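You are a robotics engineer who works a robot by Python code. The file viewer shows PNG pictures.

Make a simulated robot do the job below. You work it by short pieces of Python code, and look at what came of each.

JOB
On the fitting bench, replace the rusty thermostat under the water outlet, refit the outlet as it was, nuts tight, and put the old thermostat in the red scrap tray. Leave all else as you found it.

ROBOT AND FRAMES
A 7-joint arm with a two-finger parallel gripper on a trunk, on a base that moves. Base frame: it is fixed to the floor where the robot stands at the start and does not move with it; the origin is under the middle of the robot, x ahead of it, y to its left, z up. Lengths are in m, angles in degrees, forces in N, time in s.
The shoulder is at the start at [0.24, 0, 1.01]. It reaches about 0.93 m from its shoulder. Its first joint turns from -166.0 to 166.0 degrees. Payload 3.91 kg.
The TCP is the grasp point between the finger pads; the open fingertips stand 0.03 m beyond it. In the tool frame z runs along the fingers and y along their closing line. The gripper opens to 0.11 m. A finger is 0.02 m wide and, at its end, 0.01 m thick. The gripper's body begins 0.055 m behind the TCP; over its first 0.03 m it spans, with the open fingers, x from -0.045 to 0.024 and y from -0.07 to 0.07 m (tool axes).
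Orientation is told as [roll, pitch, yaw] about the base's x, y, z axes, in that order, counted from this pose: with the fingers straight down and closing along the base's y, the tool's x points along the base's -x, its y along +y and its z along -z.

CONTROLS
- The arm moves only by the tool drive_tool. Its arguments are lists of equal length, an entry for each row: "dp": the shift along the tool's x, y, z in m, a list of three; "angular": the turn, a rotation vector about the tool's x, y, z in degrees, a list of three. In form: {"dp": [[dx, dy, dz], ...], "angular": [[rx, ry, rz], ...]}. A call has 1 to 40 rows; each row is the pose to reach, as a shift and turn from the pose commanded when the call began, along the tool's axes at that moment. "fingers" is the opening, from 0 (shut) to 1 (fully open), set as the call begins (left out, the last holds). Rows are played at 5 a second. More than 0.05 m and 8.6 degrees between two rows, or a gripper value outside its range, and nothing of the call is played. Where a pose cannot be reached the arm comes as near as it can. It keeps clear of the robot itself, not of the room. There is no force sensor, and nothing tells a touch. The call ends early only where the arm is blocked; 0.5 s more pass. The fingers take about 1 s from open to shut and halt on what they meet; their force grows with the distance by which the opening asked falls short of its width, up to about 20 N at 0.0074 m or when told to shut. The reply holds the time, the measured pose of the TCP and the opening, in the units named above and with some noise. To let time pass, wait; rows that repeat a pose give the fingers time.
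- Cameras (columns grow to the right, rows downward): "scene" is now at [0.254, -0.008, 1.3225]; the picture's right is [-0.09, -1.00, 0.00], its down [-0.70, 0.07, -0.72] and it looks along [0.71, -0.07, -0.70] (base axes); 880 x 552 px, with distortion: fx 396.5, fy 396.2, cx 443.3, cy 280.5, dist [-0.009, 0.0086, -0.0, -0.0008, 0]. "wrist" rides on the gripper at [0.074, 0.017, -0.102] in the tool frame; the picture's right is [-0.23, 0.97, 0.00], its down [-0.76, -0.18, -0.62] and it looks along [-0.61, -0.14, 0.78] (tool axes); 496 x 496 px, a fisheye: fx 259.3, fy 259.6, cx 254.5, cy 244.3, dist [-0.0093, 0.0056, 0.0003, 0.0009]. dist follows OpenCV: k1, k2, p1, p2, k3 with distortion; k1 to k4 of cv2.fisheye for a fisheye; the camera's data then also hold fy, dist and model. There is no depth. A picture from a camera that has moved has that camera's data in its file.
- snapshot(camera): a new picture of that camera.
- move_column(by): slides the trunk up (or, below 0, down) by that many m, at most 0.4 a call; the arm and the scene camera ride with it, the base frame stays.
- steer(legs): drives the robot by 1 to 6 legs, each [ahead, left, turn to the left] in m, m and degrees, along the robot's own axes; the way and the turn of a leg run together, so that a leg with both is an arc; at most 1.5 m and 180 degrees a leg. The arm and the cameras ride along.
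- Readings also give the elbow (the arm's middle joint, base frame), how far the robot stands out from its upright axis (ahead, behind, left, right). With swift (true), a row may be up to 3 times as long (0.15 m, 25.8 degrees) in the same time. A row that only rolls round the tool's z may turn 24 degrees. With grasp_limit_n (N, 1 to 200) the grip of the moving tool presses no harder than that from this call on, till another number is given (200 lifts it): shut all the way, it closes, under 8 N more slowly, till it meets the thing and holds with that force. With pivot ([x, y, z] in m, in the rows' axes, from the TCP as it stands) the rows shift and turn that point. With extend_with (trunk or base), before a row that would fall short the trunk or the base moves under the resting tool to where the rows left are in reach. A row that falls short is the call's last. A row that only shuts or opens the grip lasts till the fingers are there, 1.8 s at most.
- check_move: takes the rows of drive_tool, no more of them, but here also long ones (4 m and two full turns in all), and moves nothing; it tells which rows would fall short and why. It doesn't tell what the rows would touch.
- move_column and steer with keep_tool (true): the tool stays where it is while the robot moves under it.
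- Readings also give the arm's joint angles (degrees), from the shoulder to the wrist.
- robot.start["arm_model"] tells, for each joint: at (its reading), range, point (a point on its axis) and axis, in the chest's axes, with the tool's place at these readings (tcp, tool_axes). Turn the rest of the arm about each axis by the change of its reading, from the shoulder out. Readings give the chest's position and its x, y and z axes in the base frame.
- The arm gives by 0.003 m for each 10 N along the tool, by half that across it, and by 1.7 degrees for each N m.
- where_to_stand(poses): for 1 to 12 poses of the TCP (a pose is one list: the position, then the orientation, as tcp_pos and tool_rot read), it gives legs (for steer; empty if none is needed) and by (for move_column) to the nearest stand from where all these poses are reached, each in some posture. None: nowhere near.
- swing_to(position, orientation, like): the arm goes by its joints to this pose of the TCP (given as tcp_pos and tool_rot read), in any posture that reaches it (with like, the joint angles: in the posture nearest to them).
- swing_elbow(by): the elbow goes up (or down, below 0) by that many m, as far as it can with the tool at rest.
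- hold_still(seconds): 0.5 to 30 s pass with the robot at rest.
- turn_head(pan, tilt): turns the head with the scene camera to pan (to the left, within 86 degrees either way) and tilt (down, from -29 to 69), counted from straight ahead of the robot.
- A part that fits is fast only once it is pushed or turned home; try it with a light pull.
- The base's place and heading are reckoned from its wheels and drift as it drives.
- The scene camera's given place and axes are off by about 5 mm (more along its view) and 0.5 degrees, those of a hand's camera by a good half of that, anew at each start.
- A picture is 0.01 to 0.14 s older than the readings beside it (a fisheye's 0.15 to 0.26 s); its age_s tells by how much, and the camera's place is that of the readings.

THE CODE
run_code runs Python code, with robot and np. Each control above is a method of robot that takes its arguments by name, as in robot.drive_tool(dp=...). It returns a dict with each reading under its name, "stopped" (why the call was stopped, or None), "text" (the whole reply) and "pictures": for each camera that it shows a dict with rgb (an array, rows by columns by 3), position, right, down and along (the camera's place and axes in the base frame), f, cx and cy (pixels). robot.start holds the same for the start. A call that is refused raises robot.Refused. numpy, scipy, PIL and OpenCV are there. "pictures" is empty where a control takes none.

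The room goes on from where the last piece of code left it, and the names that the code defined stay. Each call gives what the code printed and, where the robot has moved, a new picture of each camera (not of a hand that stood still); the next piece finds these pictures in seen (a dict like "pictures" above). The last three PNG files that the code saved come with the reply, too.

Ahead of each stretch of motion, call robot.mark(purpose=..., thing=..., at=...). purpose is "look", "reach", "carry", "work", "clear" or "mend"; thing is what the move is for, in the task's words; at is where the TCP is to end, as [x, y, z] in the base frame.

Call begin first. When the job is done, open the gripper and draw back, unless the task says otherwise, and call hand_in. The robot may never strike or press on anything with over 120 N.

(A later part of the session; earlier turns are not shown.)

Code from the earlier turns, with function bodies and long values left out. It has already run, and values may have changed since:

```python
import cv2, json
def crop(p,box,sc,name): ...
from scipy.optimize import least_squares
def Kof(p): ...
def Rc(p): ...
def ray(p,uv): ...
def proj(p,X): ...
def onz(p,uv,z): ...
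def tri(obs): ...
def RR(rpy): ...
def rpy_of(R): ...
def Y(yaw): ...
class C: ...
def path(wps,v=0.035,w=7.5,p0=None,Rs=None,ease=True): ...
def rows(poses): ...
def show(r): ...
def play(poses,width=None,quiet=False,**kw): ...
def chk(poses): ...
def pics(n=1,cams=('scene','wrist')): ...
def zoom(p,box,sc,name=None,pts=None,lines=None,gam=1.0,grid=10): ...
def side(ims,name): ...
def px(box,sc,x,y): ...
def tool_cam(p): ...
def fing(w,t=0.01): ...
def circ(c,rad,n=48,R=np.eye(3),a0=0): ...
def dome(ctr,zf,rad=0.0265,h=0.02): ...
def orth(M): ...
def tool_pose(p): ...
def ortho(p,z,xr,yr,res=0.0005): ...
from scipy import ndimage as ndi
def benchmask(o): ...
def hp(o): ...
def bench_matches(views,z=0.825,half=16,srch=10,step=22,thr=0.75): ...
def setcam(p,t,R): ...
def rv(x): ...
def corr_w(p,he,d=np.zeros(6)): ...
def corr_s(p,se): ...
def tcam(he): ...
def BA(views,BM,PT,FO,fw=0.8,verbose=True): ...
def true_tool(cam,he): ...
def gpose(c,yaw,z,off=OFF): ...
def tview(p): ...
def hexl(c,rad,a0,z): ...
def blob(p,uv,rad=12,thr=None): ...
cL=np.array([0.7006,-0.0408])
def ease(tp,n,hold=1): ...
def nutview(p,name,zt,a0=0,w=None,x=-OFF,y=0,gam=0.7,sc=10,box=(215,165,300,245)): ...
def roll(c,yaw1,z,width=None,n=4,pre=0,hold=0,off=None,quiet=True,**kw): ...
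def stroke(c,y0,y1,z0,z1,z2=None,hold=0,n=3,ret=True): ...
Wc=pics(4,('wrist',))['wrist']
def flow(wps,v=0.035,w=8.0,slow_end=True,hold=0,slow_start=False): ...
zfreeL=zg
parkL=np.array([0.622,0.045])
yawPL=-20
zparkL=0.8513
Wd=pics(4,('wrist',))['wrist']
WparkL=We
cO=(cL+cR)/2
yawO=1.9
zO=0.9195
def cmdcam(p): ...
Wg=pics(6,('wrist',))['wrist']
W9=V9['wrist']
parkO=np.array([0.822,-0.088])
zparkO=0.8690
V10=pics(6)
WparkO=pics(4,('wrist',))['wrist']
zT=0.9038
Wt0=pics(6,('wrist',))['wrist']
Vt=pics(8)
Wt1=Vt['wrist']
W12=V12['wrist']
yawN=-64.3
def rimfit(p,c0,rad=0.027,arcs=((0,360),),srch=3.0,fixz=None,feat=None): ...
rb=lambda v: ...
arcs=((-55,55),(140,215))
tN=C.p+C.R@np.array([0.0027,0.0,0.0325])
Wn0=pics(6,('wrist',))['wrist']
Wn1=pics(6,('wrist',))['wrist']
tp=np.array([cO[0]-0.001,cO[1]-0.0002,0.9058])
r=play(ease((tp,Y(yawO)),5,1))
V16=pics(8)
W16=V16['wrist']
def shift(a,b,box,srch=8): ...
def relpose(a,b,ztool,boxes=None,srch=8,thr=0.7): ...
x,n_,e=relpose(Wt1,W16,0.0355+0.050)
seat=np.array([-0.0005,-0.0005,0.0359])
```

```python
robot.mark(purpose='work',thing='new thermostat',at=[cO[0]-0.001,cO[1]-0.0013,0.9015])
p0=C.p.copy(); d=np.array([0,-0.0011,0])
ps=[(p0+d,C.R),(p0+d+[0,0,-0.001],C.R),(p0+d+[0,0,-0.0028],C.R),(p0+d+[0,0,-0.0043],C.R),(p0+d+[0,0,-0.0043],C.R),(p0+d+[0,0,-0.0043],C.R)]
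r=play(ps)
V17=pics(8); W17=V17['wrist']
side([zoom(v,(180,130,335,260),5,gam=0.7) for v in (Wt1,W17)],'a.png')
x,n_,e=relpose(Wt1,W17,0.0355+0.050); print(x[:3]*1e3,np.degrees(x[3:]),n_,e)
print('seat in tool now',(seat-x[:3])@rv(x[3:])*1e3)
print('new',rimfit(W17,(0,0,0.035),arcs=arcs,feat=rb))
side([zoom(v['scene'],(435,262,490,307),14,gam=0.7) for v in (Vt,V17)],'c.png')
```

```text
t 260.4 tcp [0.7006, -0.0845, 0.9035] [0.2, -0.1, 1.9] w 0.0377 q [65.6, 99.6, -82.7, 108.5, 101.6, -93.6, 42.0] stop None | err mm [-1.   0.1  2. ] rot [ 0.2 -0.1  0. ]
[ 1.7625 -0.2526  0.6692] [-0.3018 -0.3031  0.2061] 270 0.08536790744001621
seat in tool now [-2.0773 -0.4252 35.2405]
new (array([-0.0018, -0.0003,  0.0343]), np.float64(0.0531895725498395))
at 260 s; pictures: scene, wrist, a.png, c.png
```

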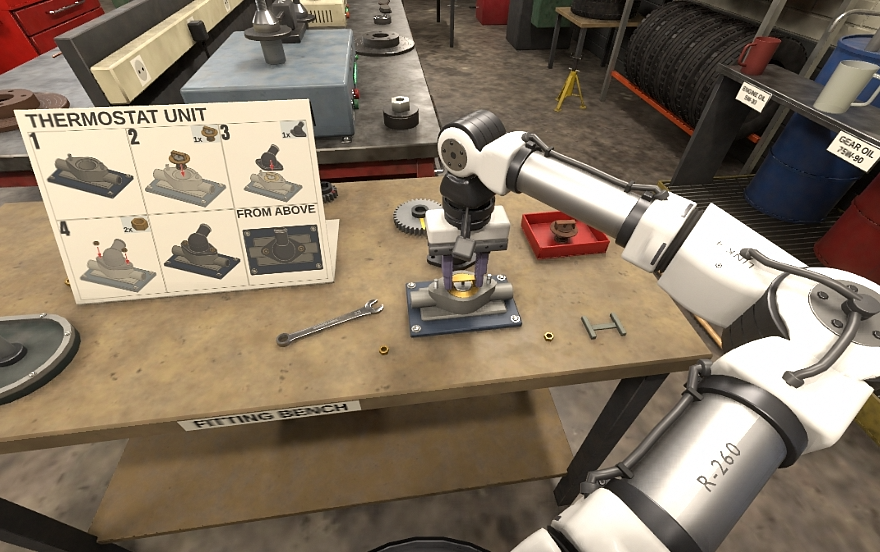

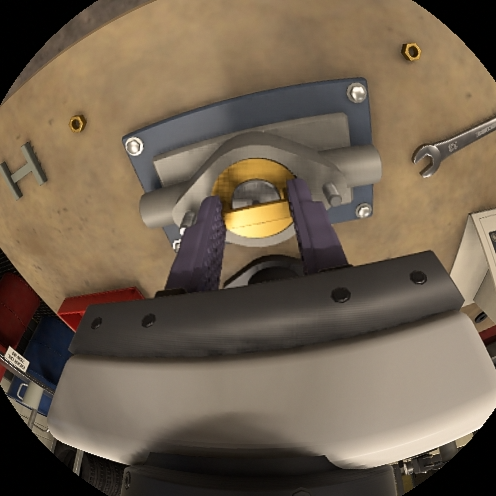

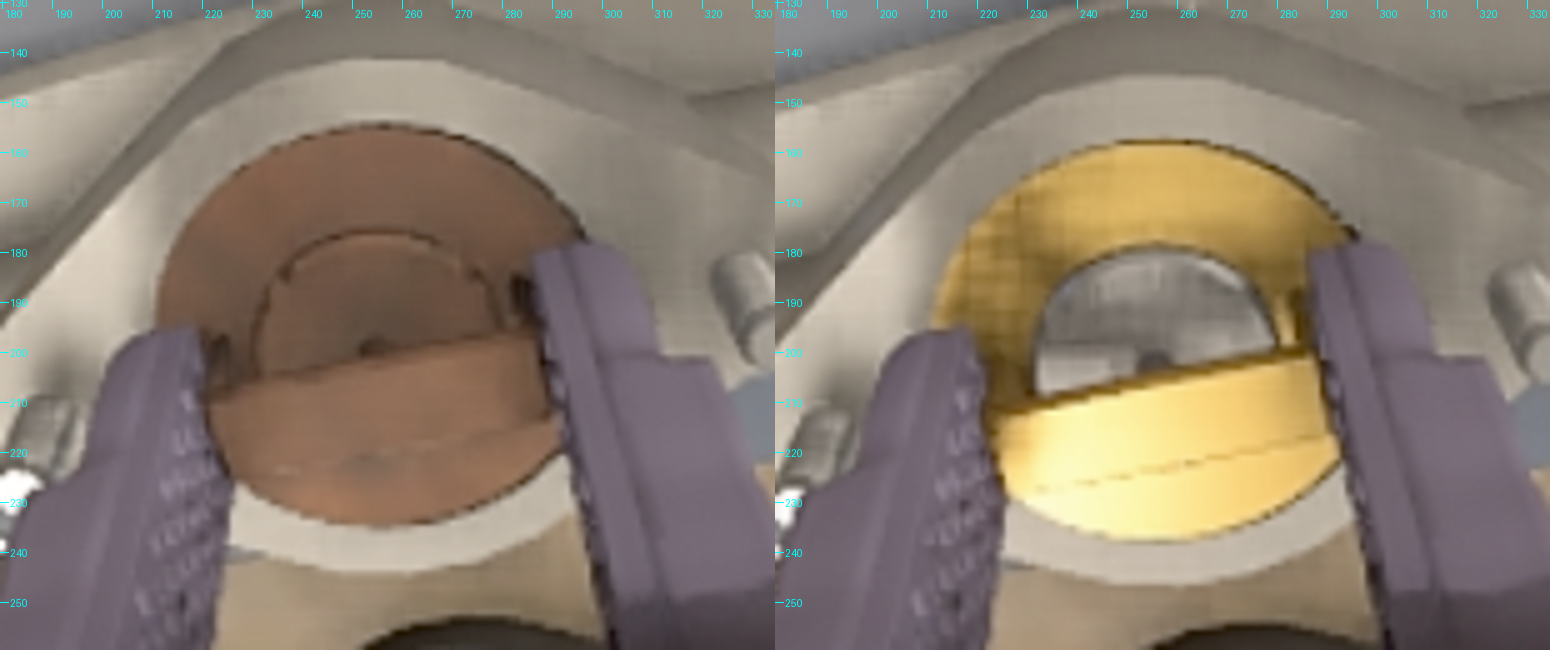

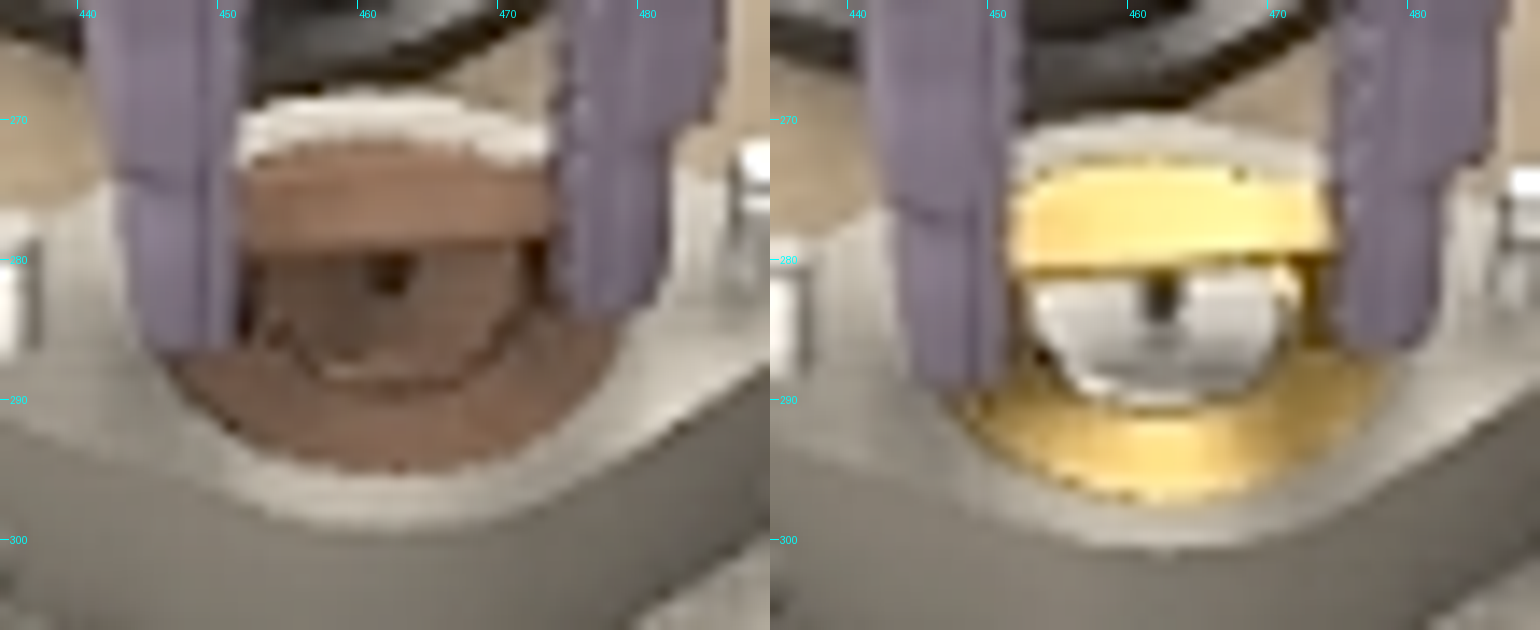

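```python
robot.mark(purpose='clear',thing='new thermostat',at=[cO[0],cO[1],0.935])
r=play([(C.p+np.array([0,0,0.0012]),C.R)],quiet=True)
r=play([(C.p,C.R)],width=0.047)
W18=pics(6,('wrist',))['wrist']
r=play(flow([((cO[0]-0.001,cO[1]-0.001,0.92),yawO),((cO[0]+0.008,cO[1]-0.001,0.94),yawO)],v=0.02,slow_start=True,slow_end=False),quiet=True)
V19=pics(6)
side([zoom(v,(180,110,335,260),5,gam=0.7) for v in (W18,V19['wrist'])],'a.png')
robot.mark(purpose='reach',thing='water outlet',at=[parkO[0],parkO[1],zparkO])
r=play(flow([((0.79,-0.087,0.935),yawO),((parkO[0],parkO[1],0.905),yawO),((parkO[0],parkO[1],zparkO+0.0003),yawO)],v=0.03,hold=1),width=0.066)
V20=pics(6)
side([zoom(v,(160,110,360,300),4,gam=0.6) for v in (WparkO,V20['wrist'])],'b.png')
side([zoom(v['scene'],(425,255,500,310),10,gam=0.7) for v in (V10,V20)],'c.png')
x,n_,e=relpose(WparkO,V20['wrist'],0.0505); print(x[:3]*1e3,np.degrees(x[3:]),n_,e)
```

```text
t 261.8 tcp [0.6999, -0.0846, 0.9015] [0.2, -0.1, 1.8] w 0.0466 q [65.8, 99.5, -82.8, 108.5, 101.4, -93.5, 41.9] stop None | err mm [-1.7 -0.  -1.2] rot [ 0.2 -0.1 -0.1]
t 265.1 tcp [0.8223, -0.0873, 0.8692] [-0.2, 0.1, 1.9] w 0.0656 q [49.4, 96.3, -88.2, 81.5, 95.7, -92.8, 30.5] stop None | err mm [ 0.3  0.7 -0.1] rot [-0.2  0.1  0. ]
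[ 0.3058  0.3338 -0.3699] [0.1149 0.2214 0.173 ] 231 0.0878885423112763
at 265 s; pictures: scene, wrist, a.png, b.png, c.png
```

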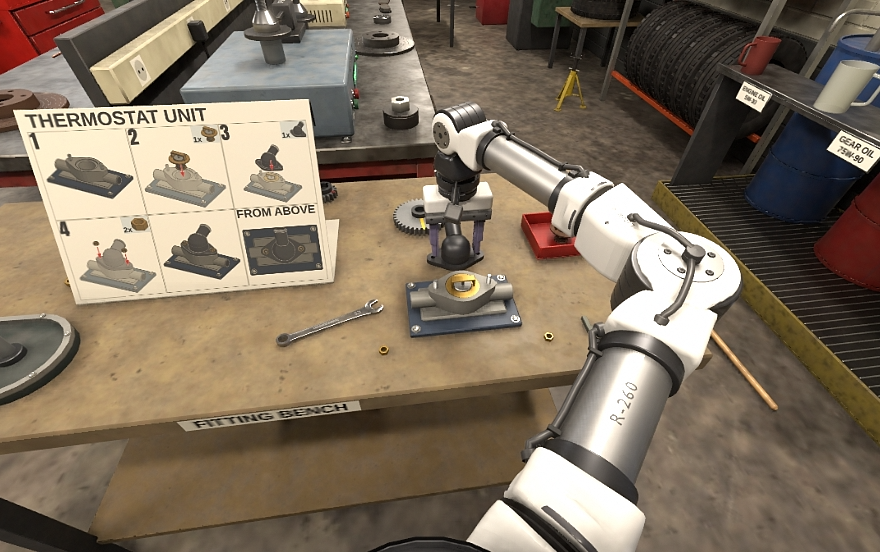

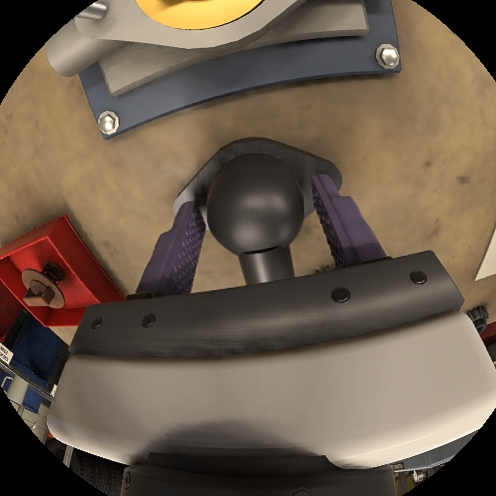

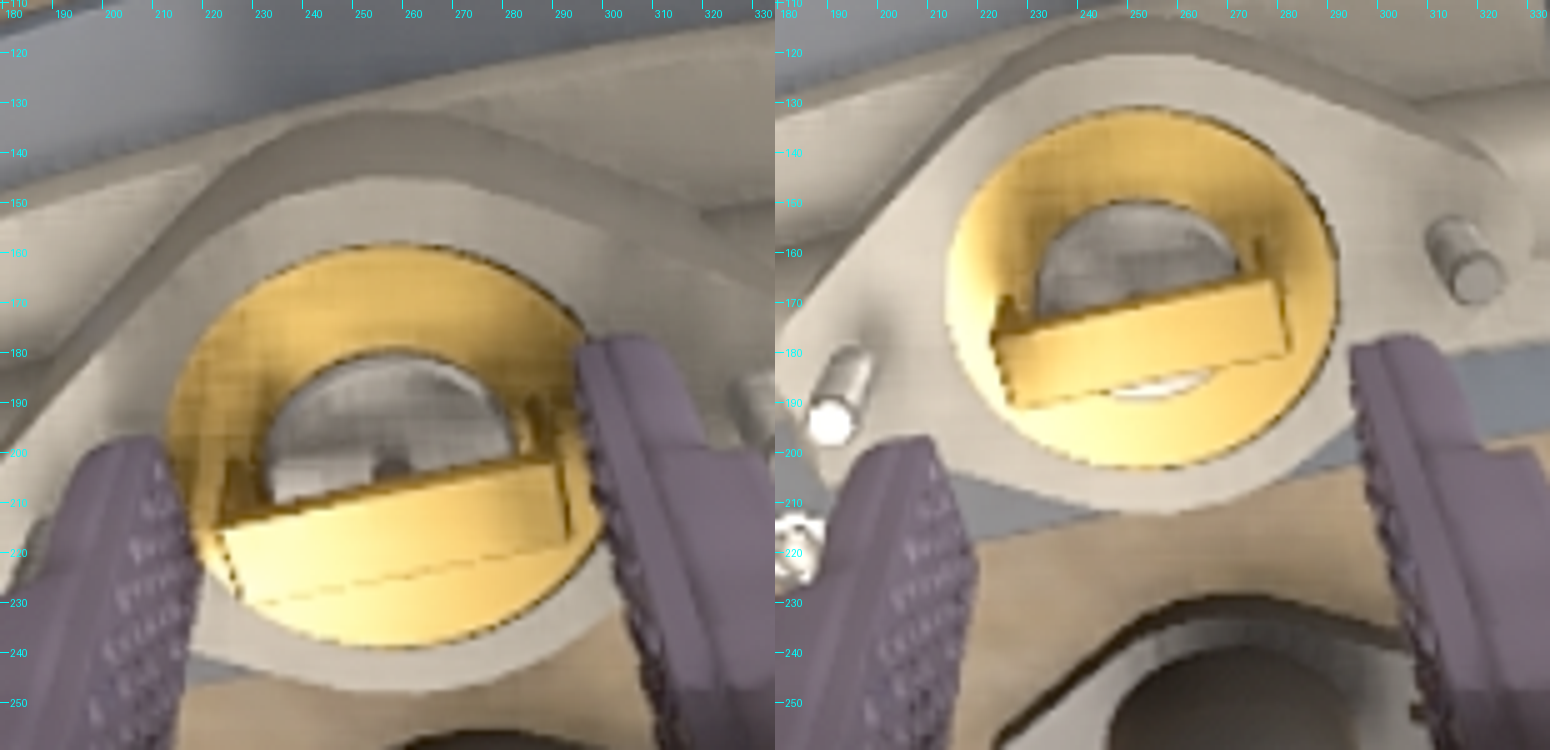

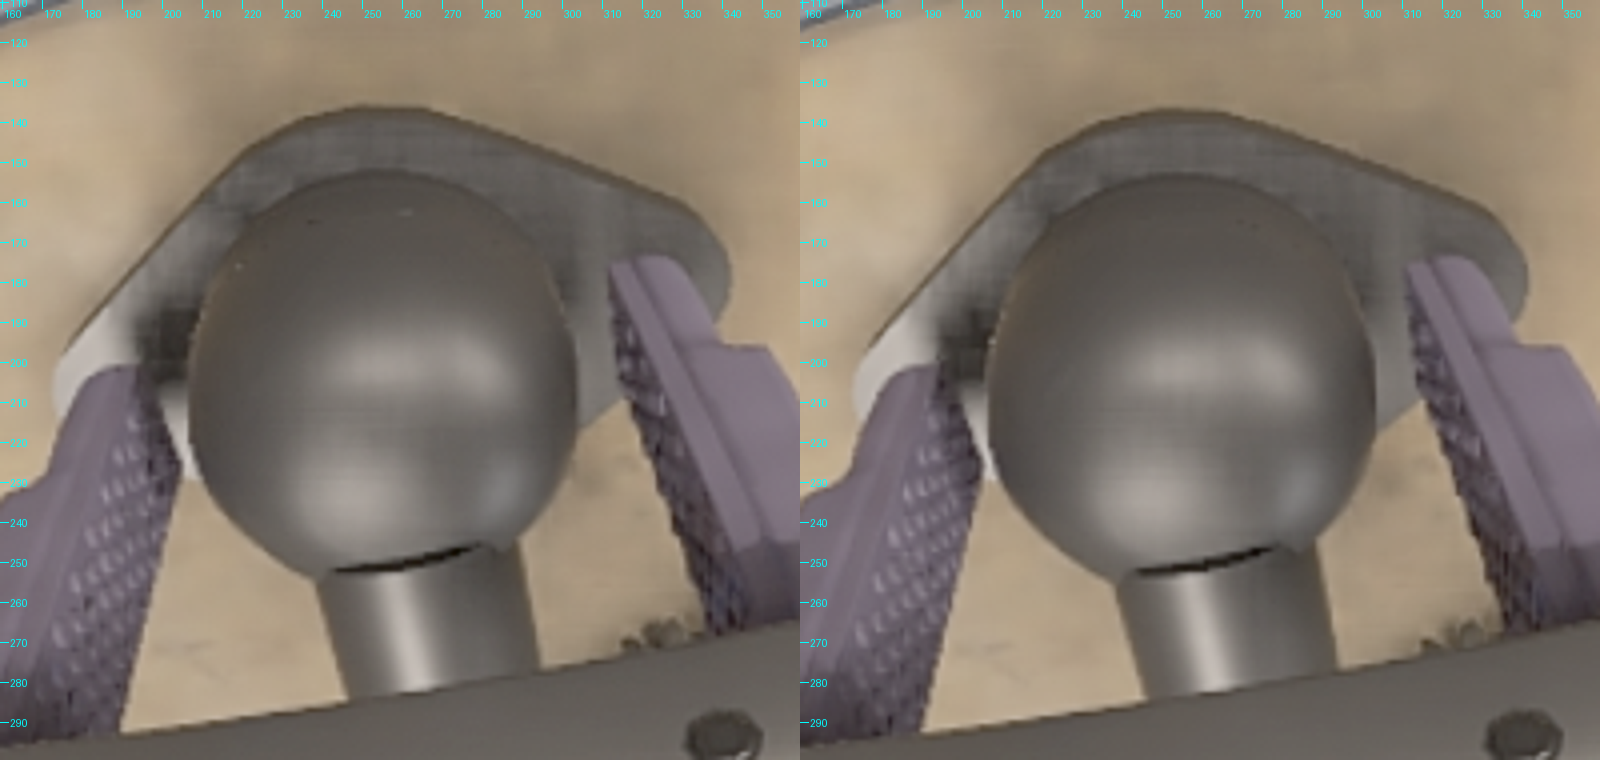

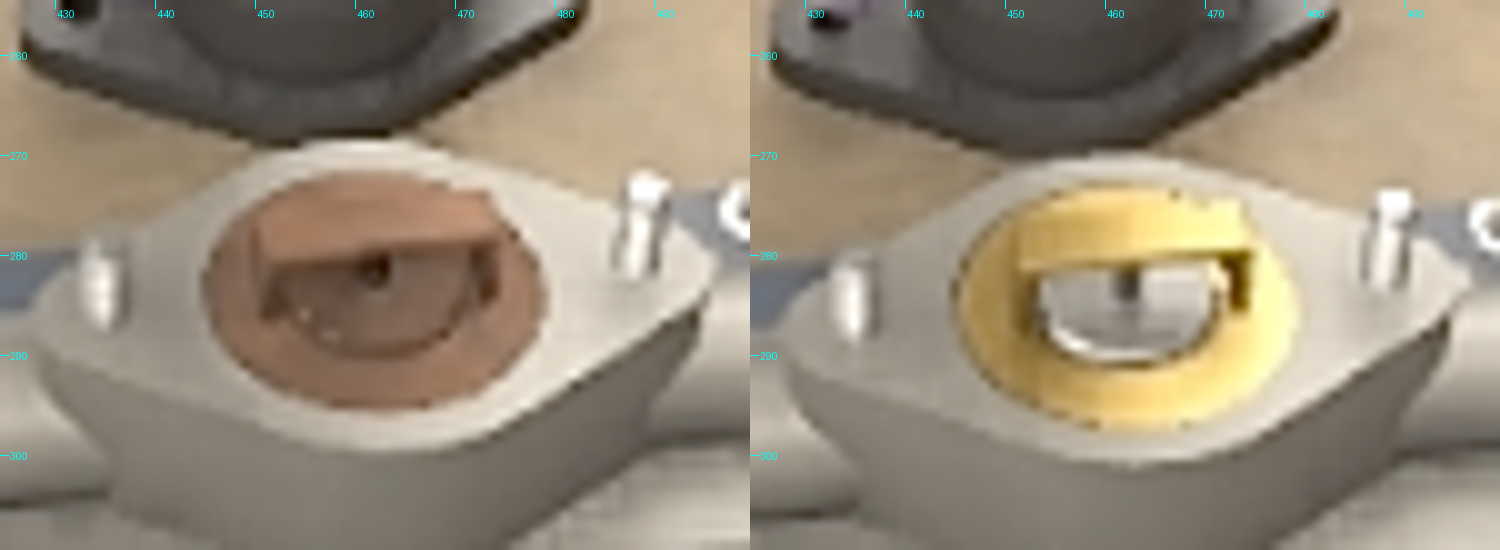

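```python
r=play([(C.p,C.R)],width=0.0)
robot.mark(purpose='carry',thing='water outlet',at=[cO[0],cO[1],zO])
tp=np.array([cO[0]-0.0003,cO[1]-0.0002,zO+0.021])
ps=flow([((parkO[0]-0.001,parkO[1],0.895),yawO),((0.805,-0.0872,0.94),yawO),((0.75,-0.085,0.963),yawO),((tp[0]+0.002,tp[1],0.956),yawO),(tp,yawO)],v=0.028,slow_start=True,hold=2)
print(len(ps)); r=play(ps)
V21=pics(8); W21=V21['wrist']
def relpose2(a,b,ztool,x0,srch=6,thr=0.7):
    tc=tview(a); x0=np.array(x0,float)
    uu,vv=np.meshgrid(np.arange(496.),np.arange(496.)); uv=np.c_[uu.ravel(),vv.ravel()]
    ok=np.hypot(uv[:,0]-254,uv[:,1]-244)<260; M=np.full(uv.shape,-1.0)
    M[ok]=proj(tc,(onz(tc,uv[ok],ztool)-x0[:3])@rv(x0[3:]))
    bw_=dict(b); bw_['rgb']=cv2.remap(b['rgb'],M[:,0].reshape(496,496).astype(np.float32),M[:,1].reshape(496,496).astype(np.float32),cv2.INTER_CUBIC)
    m=ndi.minimum_filter((benchmask(a['rgb'])&benchmask(bw_['rgb'])).astype(np.uint8),17)>0
    f=lambda g:cv2.GaussianBlur(g,(0,0),0.8)-cv2.GaussianBlur(g,(0,0),3)
    A_,B_=f(a['rgb'].astype(np.float32).mean(2)),f(bw_['rgb'].astype(np.float32).mean(2)); A=[];Bq=[]
    for y in range(24,270,12):
        for x in range(24,472,12):
            if m[y,x] and np.hypot(x-254,y-244)<235:
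                c=cv2.matchTemplate(B_[y-12-srch:y+13+srch,x-12-srch:x+13+srch],A_[y-12:y+13,x-12:x+13],cv2.TM_CCOEFF_NORMED); i,j=np.unravel_index(c.argmax(),c.shape)
                if i in(0,2*srch) or j in(0,2*srch) or c[i,j]<thr: continue
                di=0.5*(c[i-1,j]-c[i+1,j])/(c[i-1,j]-2*c[i,j]+c[i+1,j]); dj=0.5*(c[i,j-1]-c[i,j+1])/(c[i,j-1]-2*c[i,j]+c[i,j+1])
                A.append((x,y)); Bq.append((x+j+dj-srch,y+i+di-srch))
    X=onz(tc,np.array(A,float),ztool); Bq=proj(tc,(onz(tc,np.array(Bq),ztool)-x0[:3])@rv(x0[3:]))
    o=least_squares(lambda x:(proj(tc,(X-x[:3])@rv(x[3:]))-Bq).ravel(),x0,loss='soft_l1',f_scale=0.2,x_scale=1e-3)
    return o.x,len(A),np.median(np.abs(o.fun))
x,n_,e=relpose2(Wg,W21,0.1003,[0,0,-0.021,0,0,0]); print(x[:3]*1e3,np.degrees(x[3:]),n_,e)
for sgn in(1,-1):
    hp_=np.array([0,sgn*0.043,0.05]); print('hole offset mm',(x[:3]+rv(x[3:])@hp_-hp_)*1e3)
for box in[(225,132,285,160),(318,158,345,200),(170,190,186,222),(238,240,285,258)]: print(box,shift(W9,W21,box,5))
side([zoom(v,(160,110,360,300),4,gam=0.6) for v in (W9,W21)],'a.png')
zoom(V21['scene'],(415,240,510,310),12,'c.png',gam=0.7)
```

```text
t 266.3 tcp [0.8223, -0.0873, 0.8691] [-0.2, 0.1, 1.9] w 0.0543 q [49.4, 96.2, -88.2, 81.6, 95.7, -92.8, 30.5] stop None | err mm [ 0.3  0.7 -0.2] rot [-0.2  0.1  0. ]
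13
t 269.0 tcp [0.7031, -0.0842, 0.9387] [0.0, 0.0, 1.9] w 0.0543 q [65.0, 102.0, -79.2, 106.1, 104.6, -96.8, 41.3] stop None | err mm [ 0.9 -0.7 -1.8] rot [0. 0. 0.]
[ -1.1323  -0.8598 -20.7853] [-0.0169  0.0272  0.201 ] 259 0.07074416235889203
hole offset mm [ -1.2594  -0.8452 -20.7979]
hole offset mm [ -0.9577  -0.8447 -20.7726]
(225, 132, 285, 160) (array([-0.0246,  3.8367]), np.float32(0.36656794))
(318, 158, 345, 200) (array([0.3005, 0.36  ]), np.float32(0.6403444))
(170, 190, 186, 222) (array([0.3709, 1.159 ]), np.float32(0.77735883))
(238, 240, 285, 258) (array([0.9222, 0.1832]), np.float32(0.9766772))
at 269 s; pictures: scene, wrist, a.png, c.png
```

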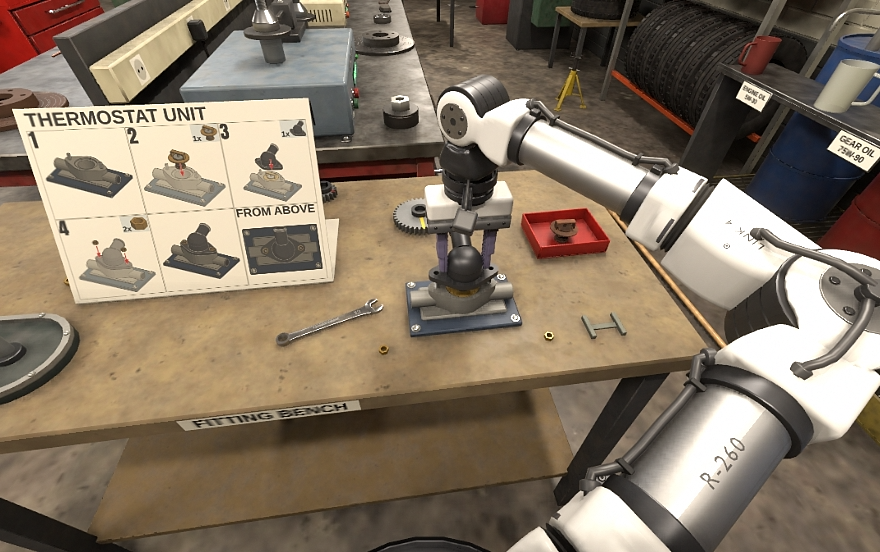

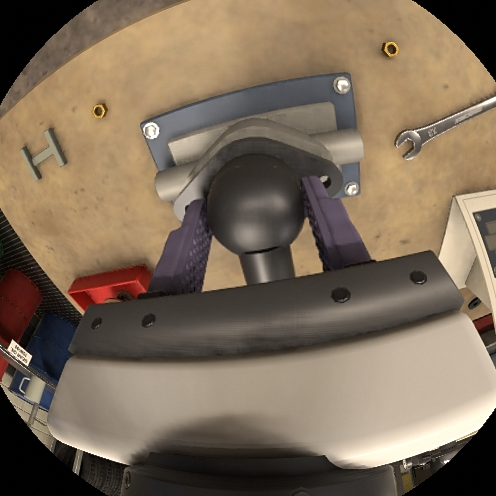

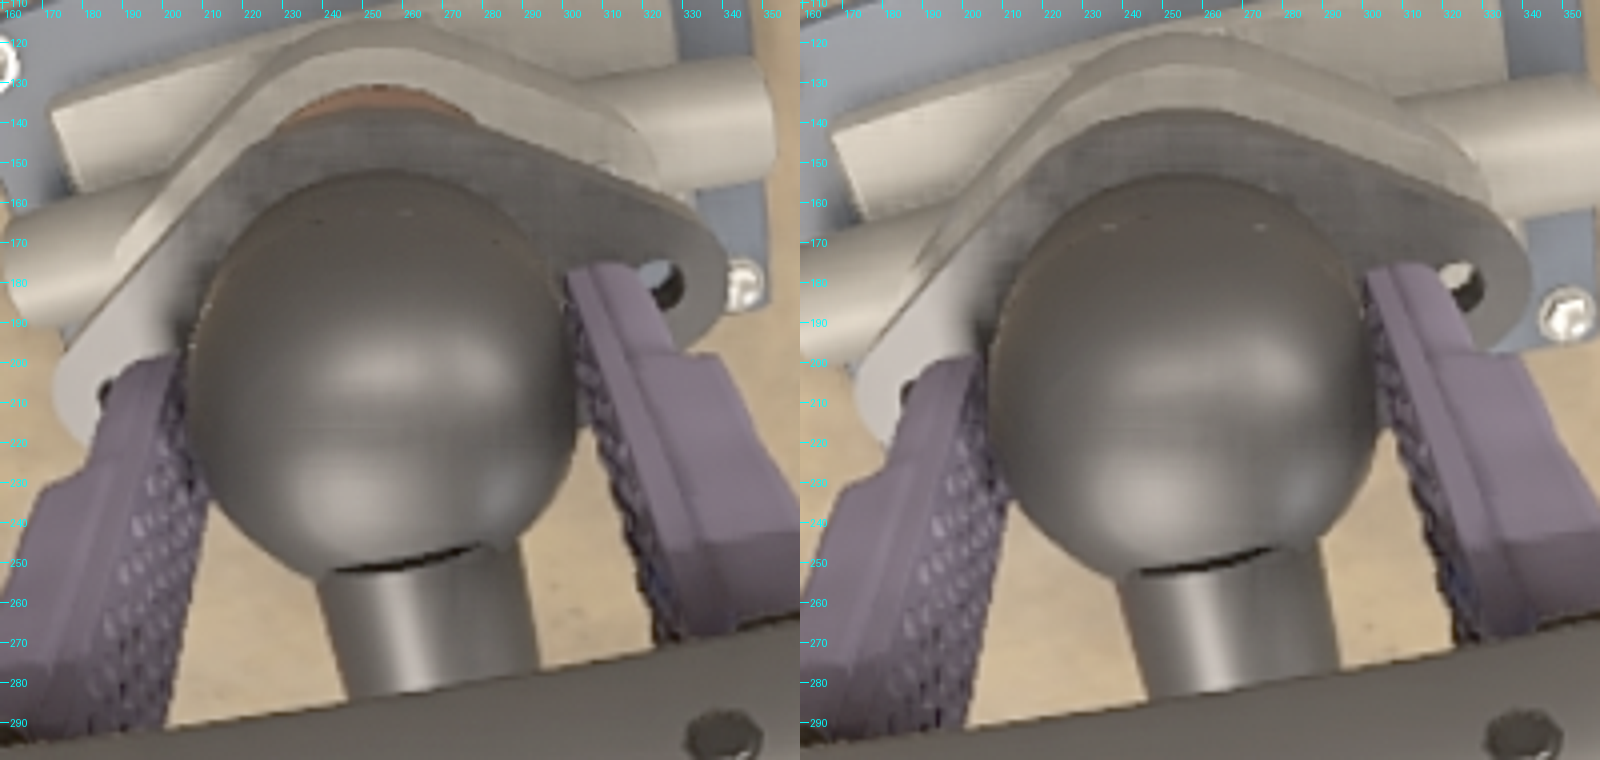

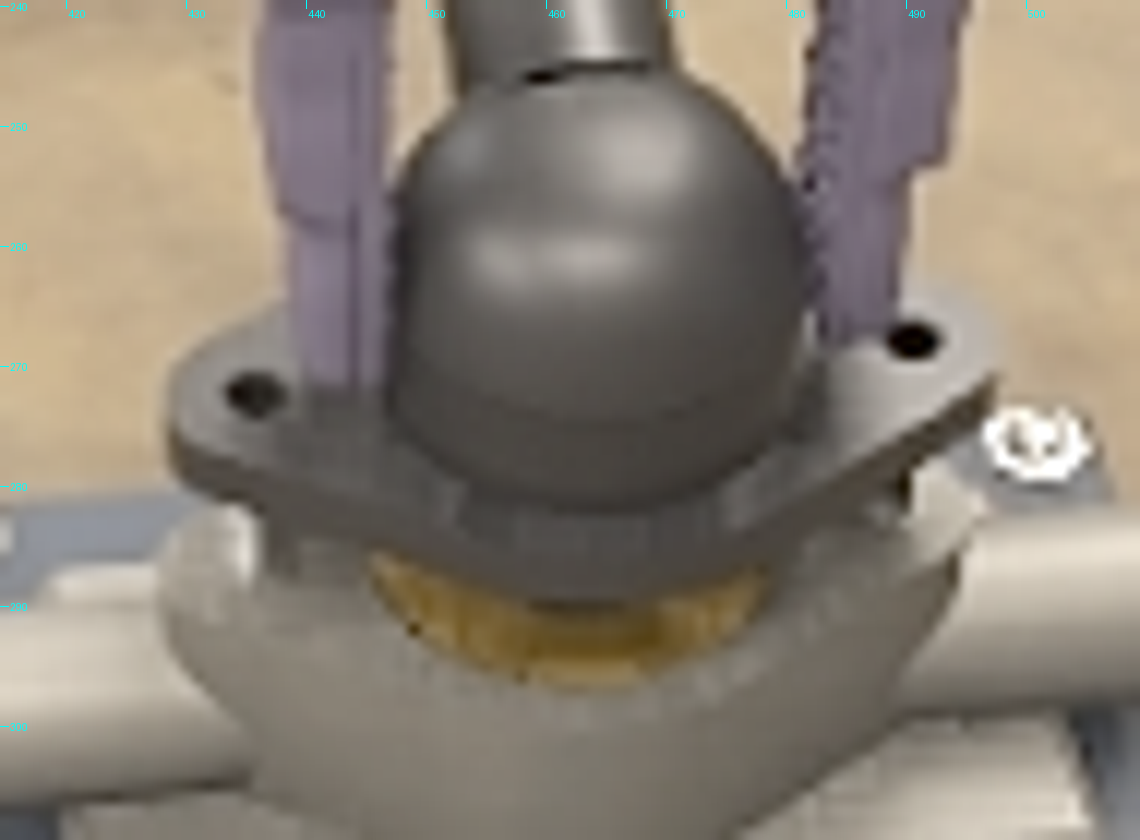

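```python
p1=C.p+C.R@np.array([0.0014,0.0007,0.0])
ps=[(p1+[0,0,-dz],C.R) for dz in(0.001,0.003,0.005,0.007,0.009,0.011,0.011)]
r=play(ps)
W22=pics(6,('wrist',))['wrist']
x,n_,e=relpose2(Wg,W22,0.1003,[0,0,-0.010,0,0,0]); print(x[:3]*1e3,np.degrees(x[3:]),n_,e)
if x[2]>-0.0125:
    ps=[(p1+[0,0,-dz],C.R) for dz in(0.015,0.019,0.0215,0.0228,0.0228,0.0228)]
    r=play(ps)
    V23=pics(6); W23=V23['wrist']
    x,n_,e=relpose2(Wg,W23,0.1003,[0,0,0,0,0,0]); print(x[:3]*1e3,np.degrees(x[3:]),n_,e)
    side([zoom(v,(160,110,360,300),4,gam=0.6) for v in (Wg,W23)],'a.png')
    zoom(V23['scene'],(415,240,510,310),12,'c.png',gam=0.7)
```

```text
t 270.5 tcp [0.7007, -0.082, 0.9286] [-0.1, 0.1, 1.8] w 0.0543 q [65.1, 101.3, -79.9, 107.3, 103.7, -96.2, 42.0] stop None | err mm [-0.1  0.8 -0.9] rot [-0.1  0.1 -0.1]
[  1.1273   0.6682 -11.2965] [-0.0529  0.0356  0.2025] 264 0.06906342213703454
t 271.8 tcp [0.7019, -0.0812, 0.9188] [-0.1, 0.1, 1.8] w 0.0543 q [65.2, 101.2, -81.2, 107.6, 103.3, -94.9, 42.0] stop None | err mm [1.1 1.6 1.1] rot [-0.1  0.1 -0.1]
[ 0.8111  1.1767 -0.2457] [ 0.1308 -0.0252  0.1515] 269 0.08589850312904446
at 272 s; pictures: scene, wrist, a.png, c.png
```

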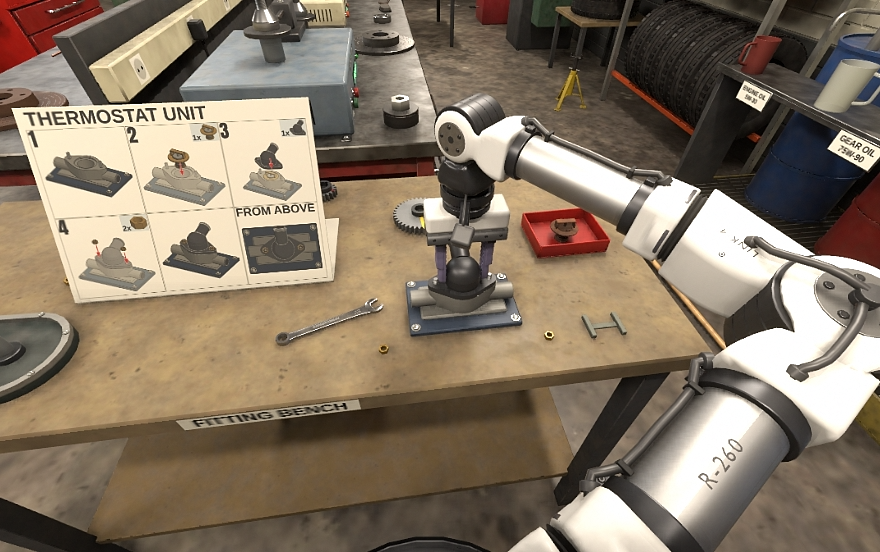

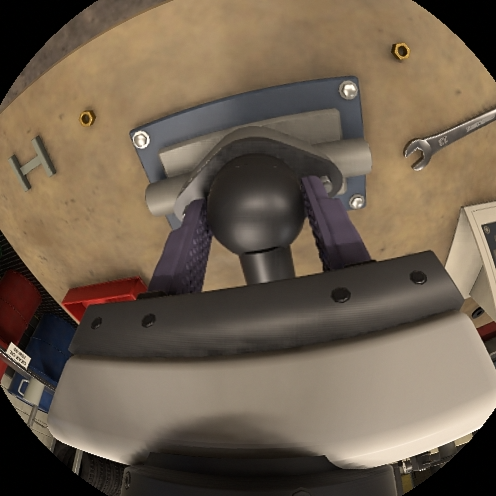

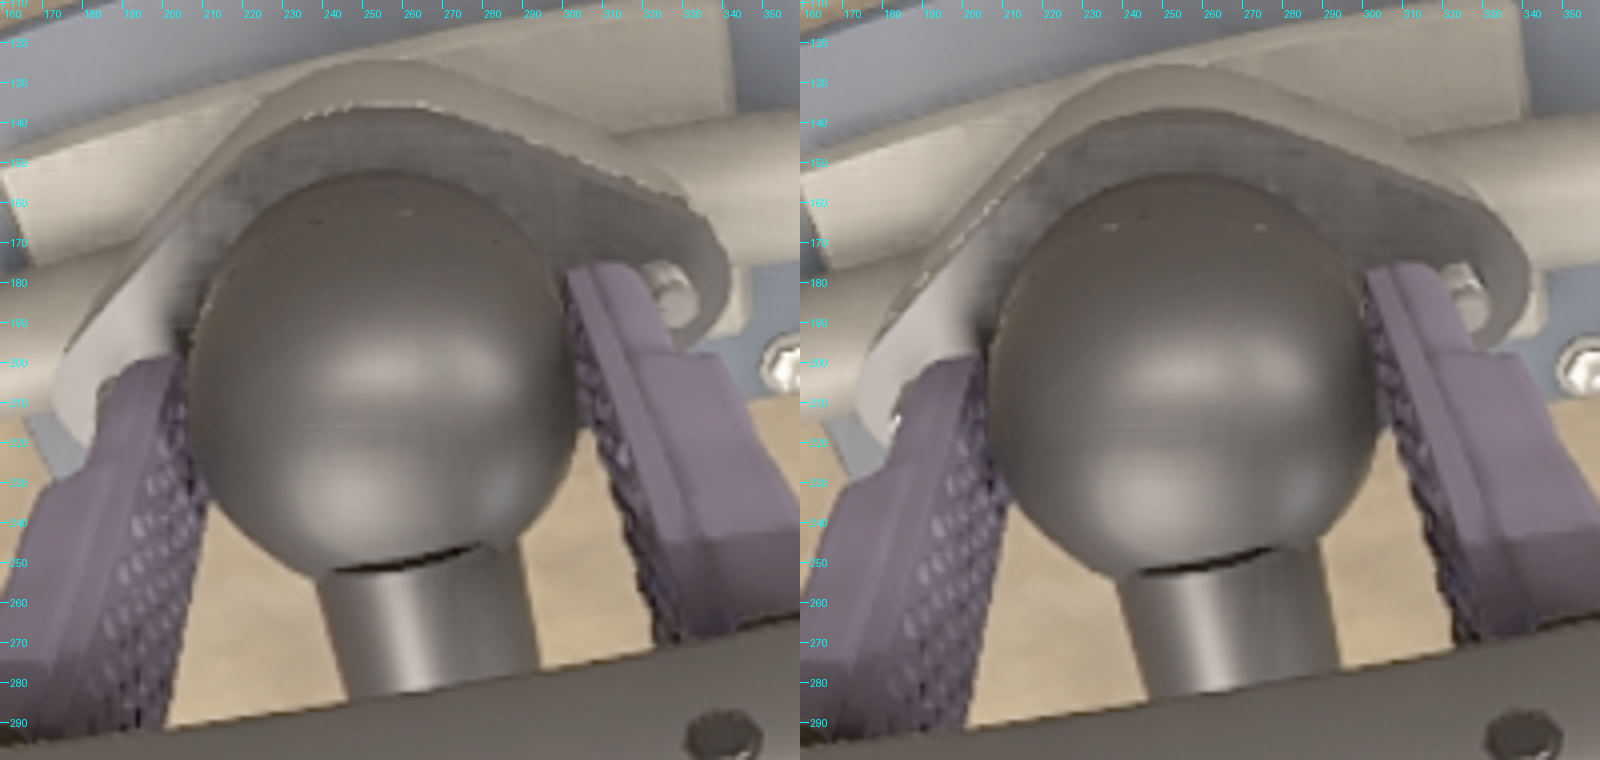

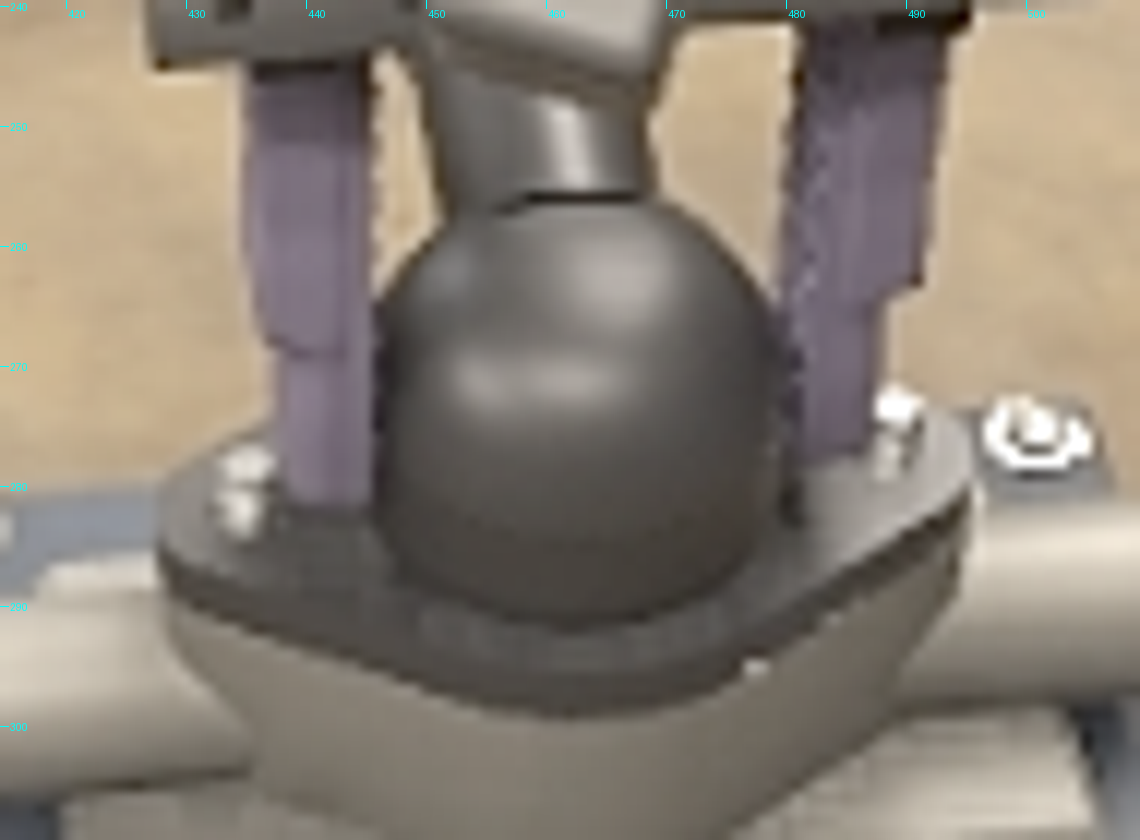

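```python
robot.mark(purpose='clear',thing='water outlet',at=[cO[0],cO[1],0.965])
r=play([(C.p+np.array([0.0003,-0.0008,0.001]),C.R)],quiet=True)
r=play([(C.p,C.R)],width=0.064)
r=play(flow([((cO[0]-0.001,cO[1],0.945),yawO),((cO[0]-0.012,cO[1]+0.004,0.968),yawO)],v=0.025,slow_start=True,slow_end=False),quiet=True)
V24=pics(4)
tp=gpose(parkL,yawPL,zparkL+0.0002)
robot.mark(purpose='reach',thing='left nut',at=tp[0].tolist())
ps=flow([((0.645,-0.03,0.955),-8),((tp[0][0]+0.002,tp[0][1]-0.004,0.895),yawPL),(tp[0]+[0,0,0.018],yawPL),(tp[0],yawPL)],v=0.032,hold=1)
r=play(ps,width=0.022)
W25=pics(6,('wrist',))['wrist']
x,n_,e=relpose2(WparkL,W25,0.0325,[0,0,0,0,0,0]); print(x[:3]*1e3,np.degrees(x[3:]),n_,e)
side([zoom(v,(230,170,285,235),12,gam=0.7) for v in (WparkL,W25)],'a.png')
zoom(V24['wrist'],(170,90,350,260),6,'b.png',gam=0.6)
```

```text
t 273.2 tcp [0.701, -0.0825, 0.9175] [-0.1, 0.1, 1.8] w 0.0645 q [65.3, 101.1, -81.3, 107.7, 103.1, -94.9, 41.9] stop None | err mm [-0.1  1.1 -1.2] rot [-0.1  0.1 -0.1]
t 276.5 tcp [0.6185, 0.0478, 0.8506] [0.0, 0.1, -20.1] w 0.0223 q [57.1, 103.7, -89.0, 126.9, 101.7, -82.6, 89.2] stop None | err mm [-0.2  1.6 -0.9] rot [ 0.   0.1 -0.1]
[-0.3988  0.8879 -1.4583] [0.228  0.3191 0.2811] 399 0.19116201842410874
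at 277 s; pictures: scene, wrist, a.png, b.png
```

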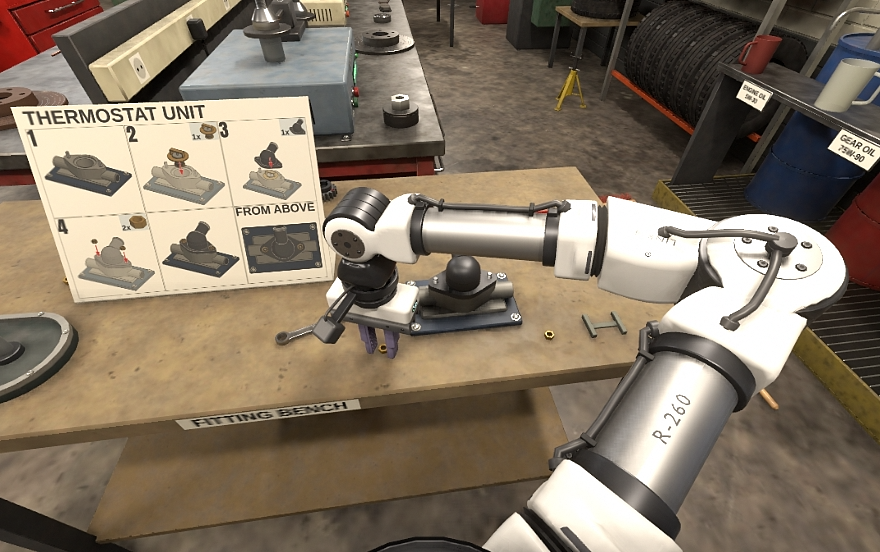

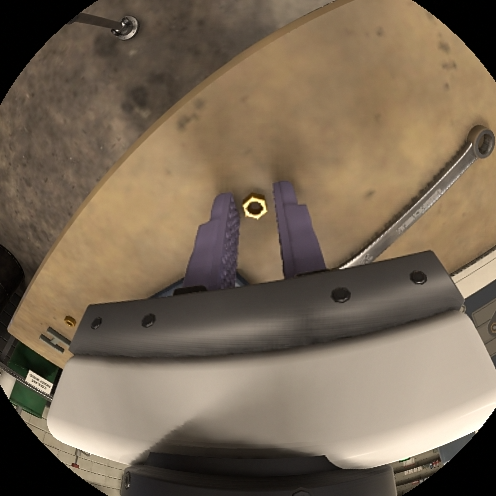

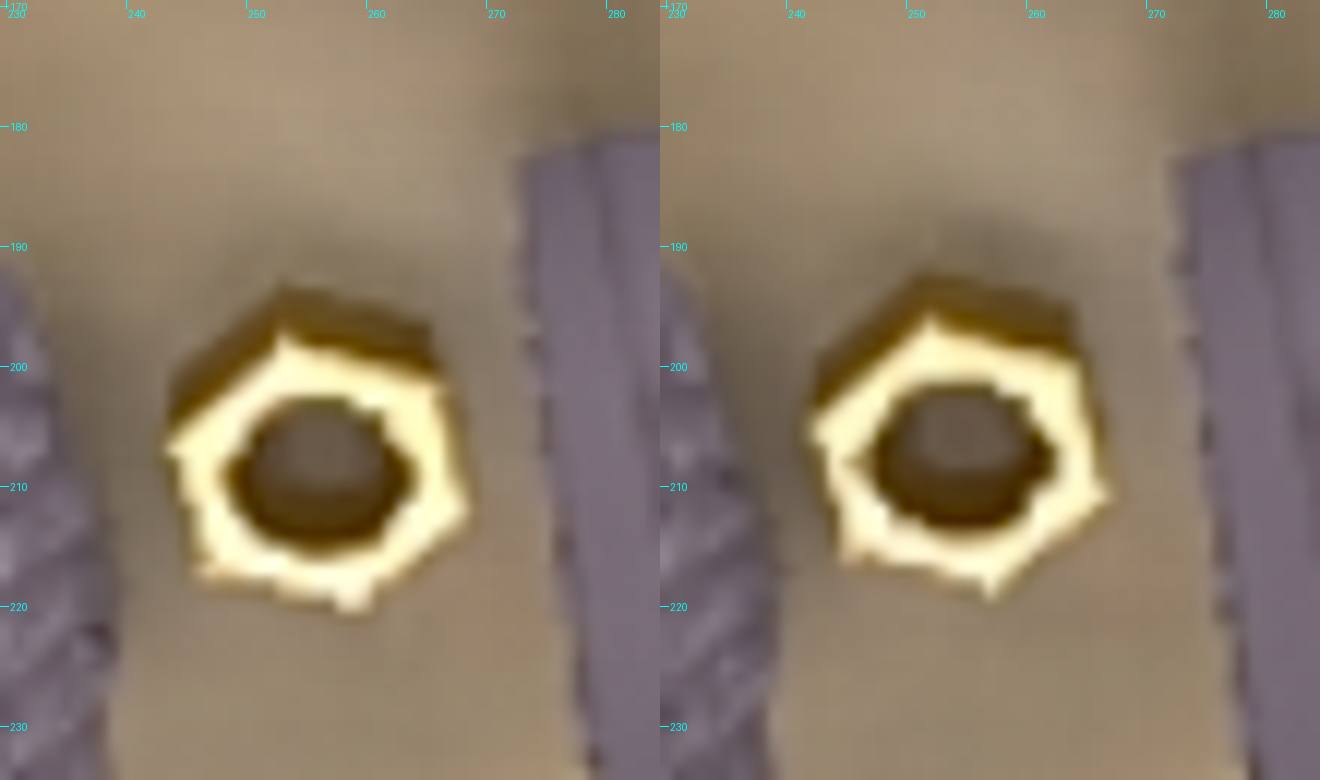

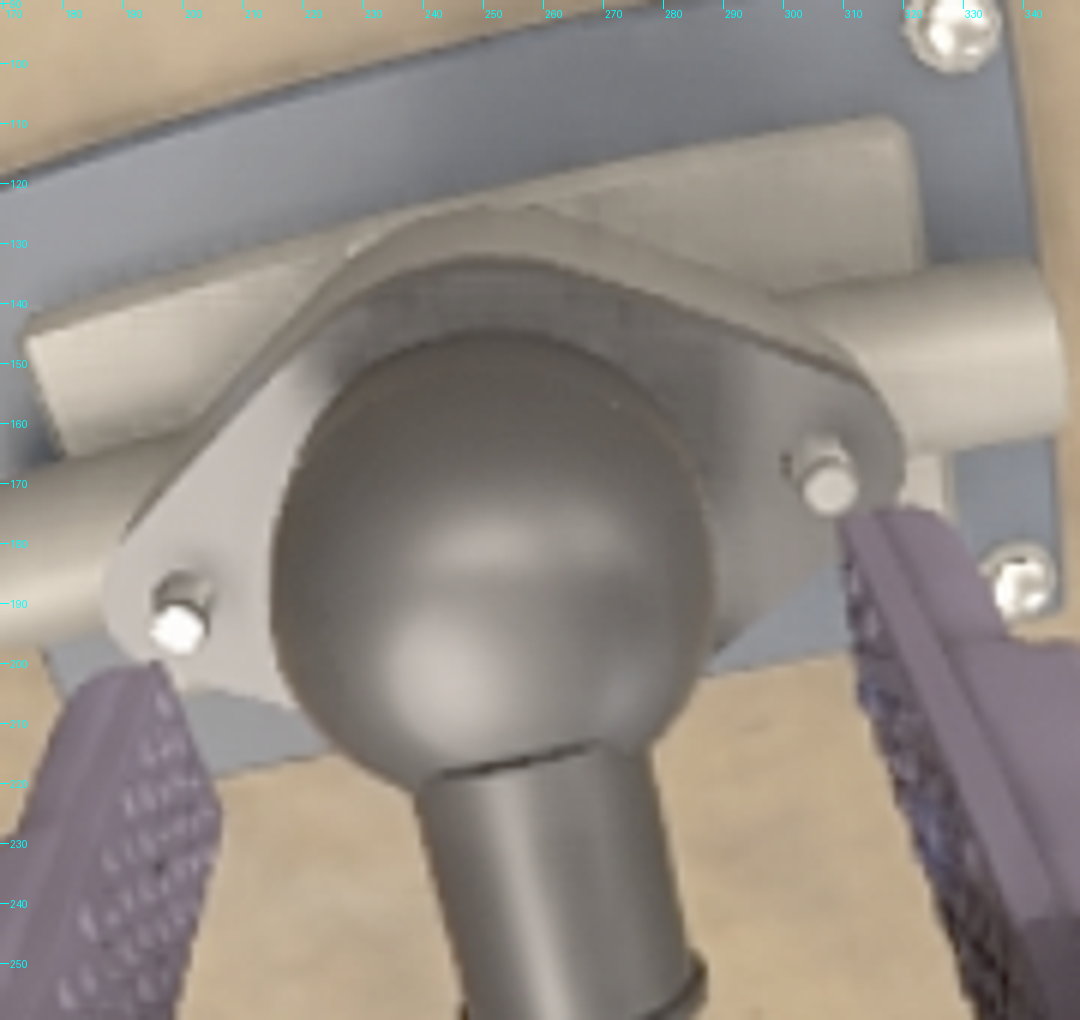

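```python
r=play([(C.p+C.R@np.array([0.0002,-0.0006,0.0011]),C.R)],quiet=True)
r=play([(C.p,C.R)],width=0.0)
W26=pics(6,('wrist',))['wrist']
tp=gpose(cL,-58,zfreeL+0.0055)
robot.mark(purpose='carry',thing='left nut',at=gpose(cL,-58,zfreeL)[0].tolist())
ps=flow([(C.p+[0,0,0.03],yawPL-2),(tp[0]+[-0.025,0.035,0.012],-48),(tp[0]+[-0.001,0.002,0.010],-58),(tp[0],-58)],v=0.028,slow_start=True,hold=2)
r=play(ps)
W27=pics(8,('wrist',))['wrist']
x,n_,e=relpose2(Wc,W27,0.0345+0.0665,[0,0,-0.001,0,0,0]); print(x[:3]*1e3,np.degrees(x[3:]),n_,e)
print('nut in hand vs. Wd',shift(Wd,W26,(242,194,266,222),4))
side([zoom(v,(230,170,285,235),9,gam=0.7) for v in (Wc,W26,W27)],'a.png')
```

```text
t 277.8 tcp [0.6193, 0.0453, 0.8508] [0.1, 0.0, -20.1] w 0.0123 q [57.5, 103.7, -89.0, 127.0, 101.6, -82.6, 89.1] stop None | err mm [ 1.  -0.4  0.4] rot [ 0.1 -0.  -0.1]
t 280.3 tcp [0.6998, -0.0345, 0.9213] [0.3, 0.0, -58.0] w 0.0123 q [61.3, 106.1, -83.9, 109.3, 107.1, -90.1, 106.7] stop None | err mm [ 1.1  3.3 -0.5] rot [ 0.2 -0.3  0. ]
[ 0.5974  1.2372 -0.5891] [-0.2559 -0.2329 -0.1745] 309 0.08926105271331153
nut in hand vs. Wd (array([-0.2501,  0.2145]), np.float32(0.9740784))
at 280 s; pictures: scene, wrist, a.png
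```

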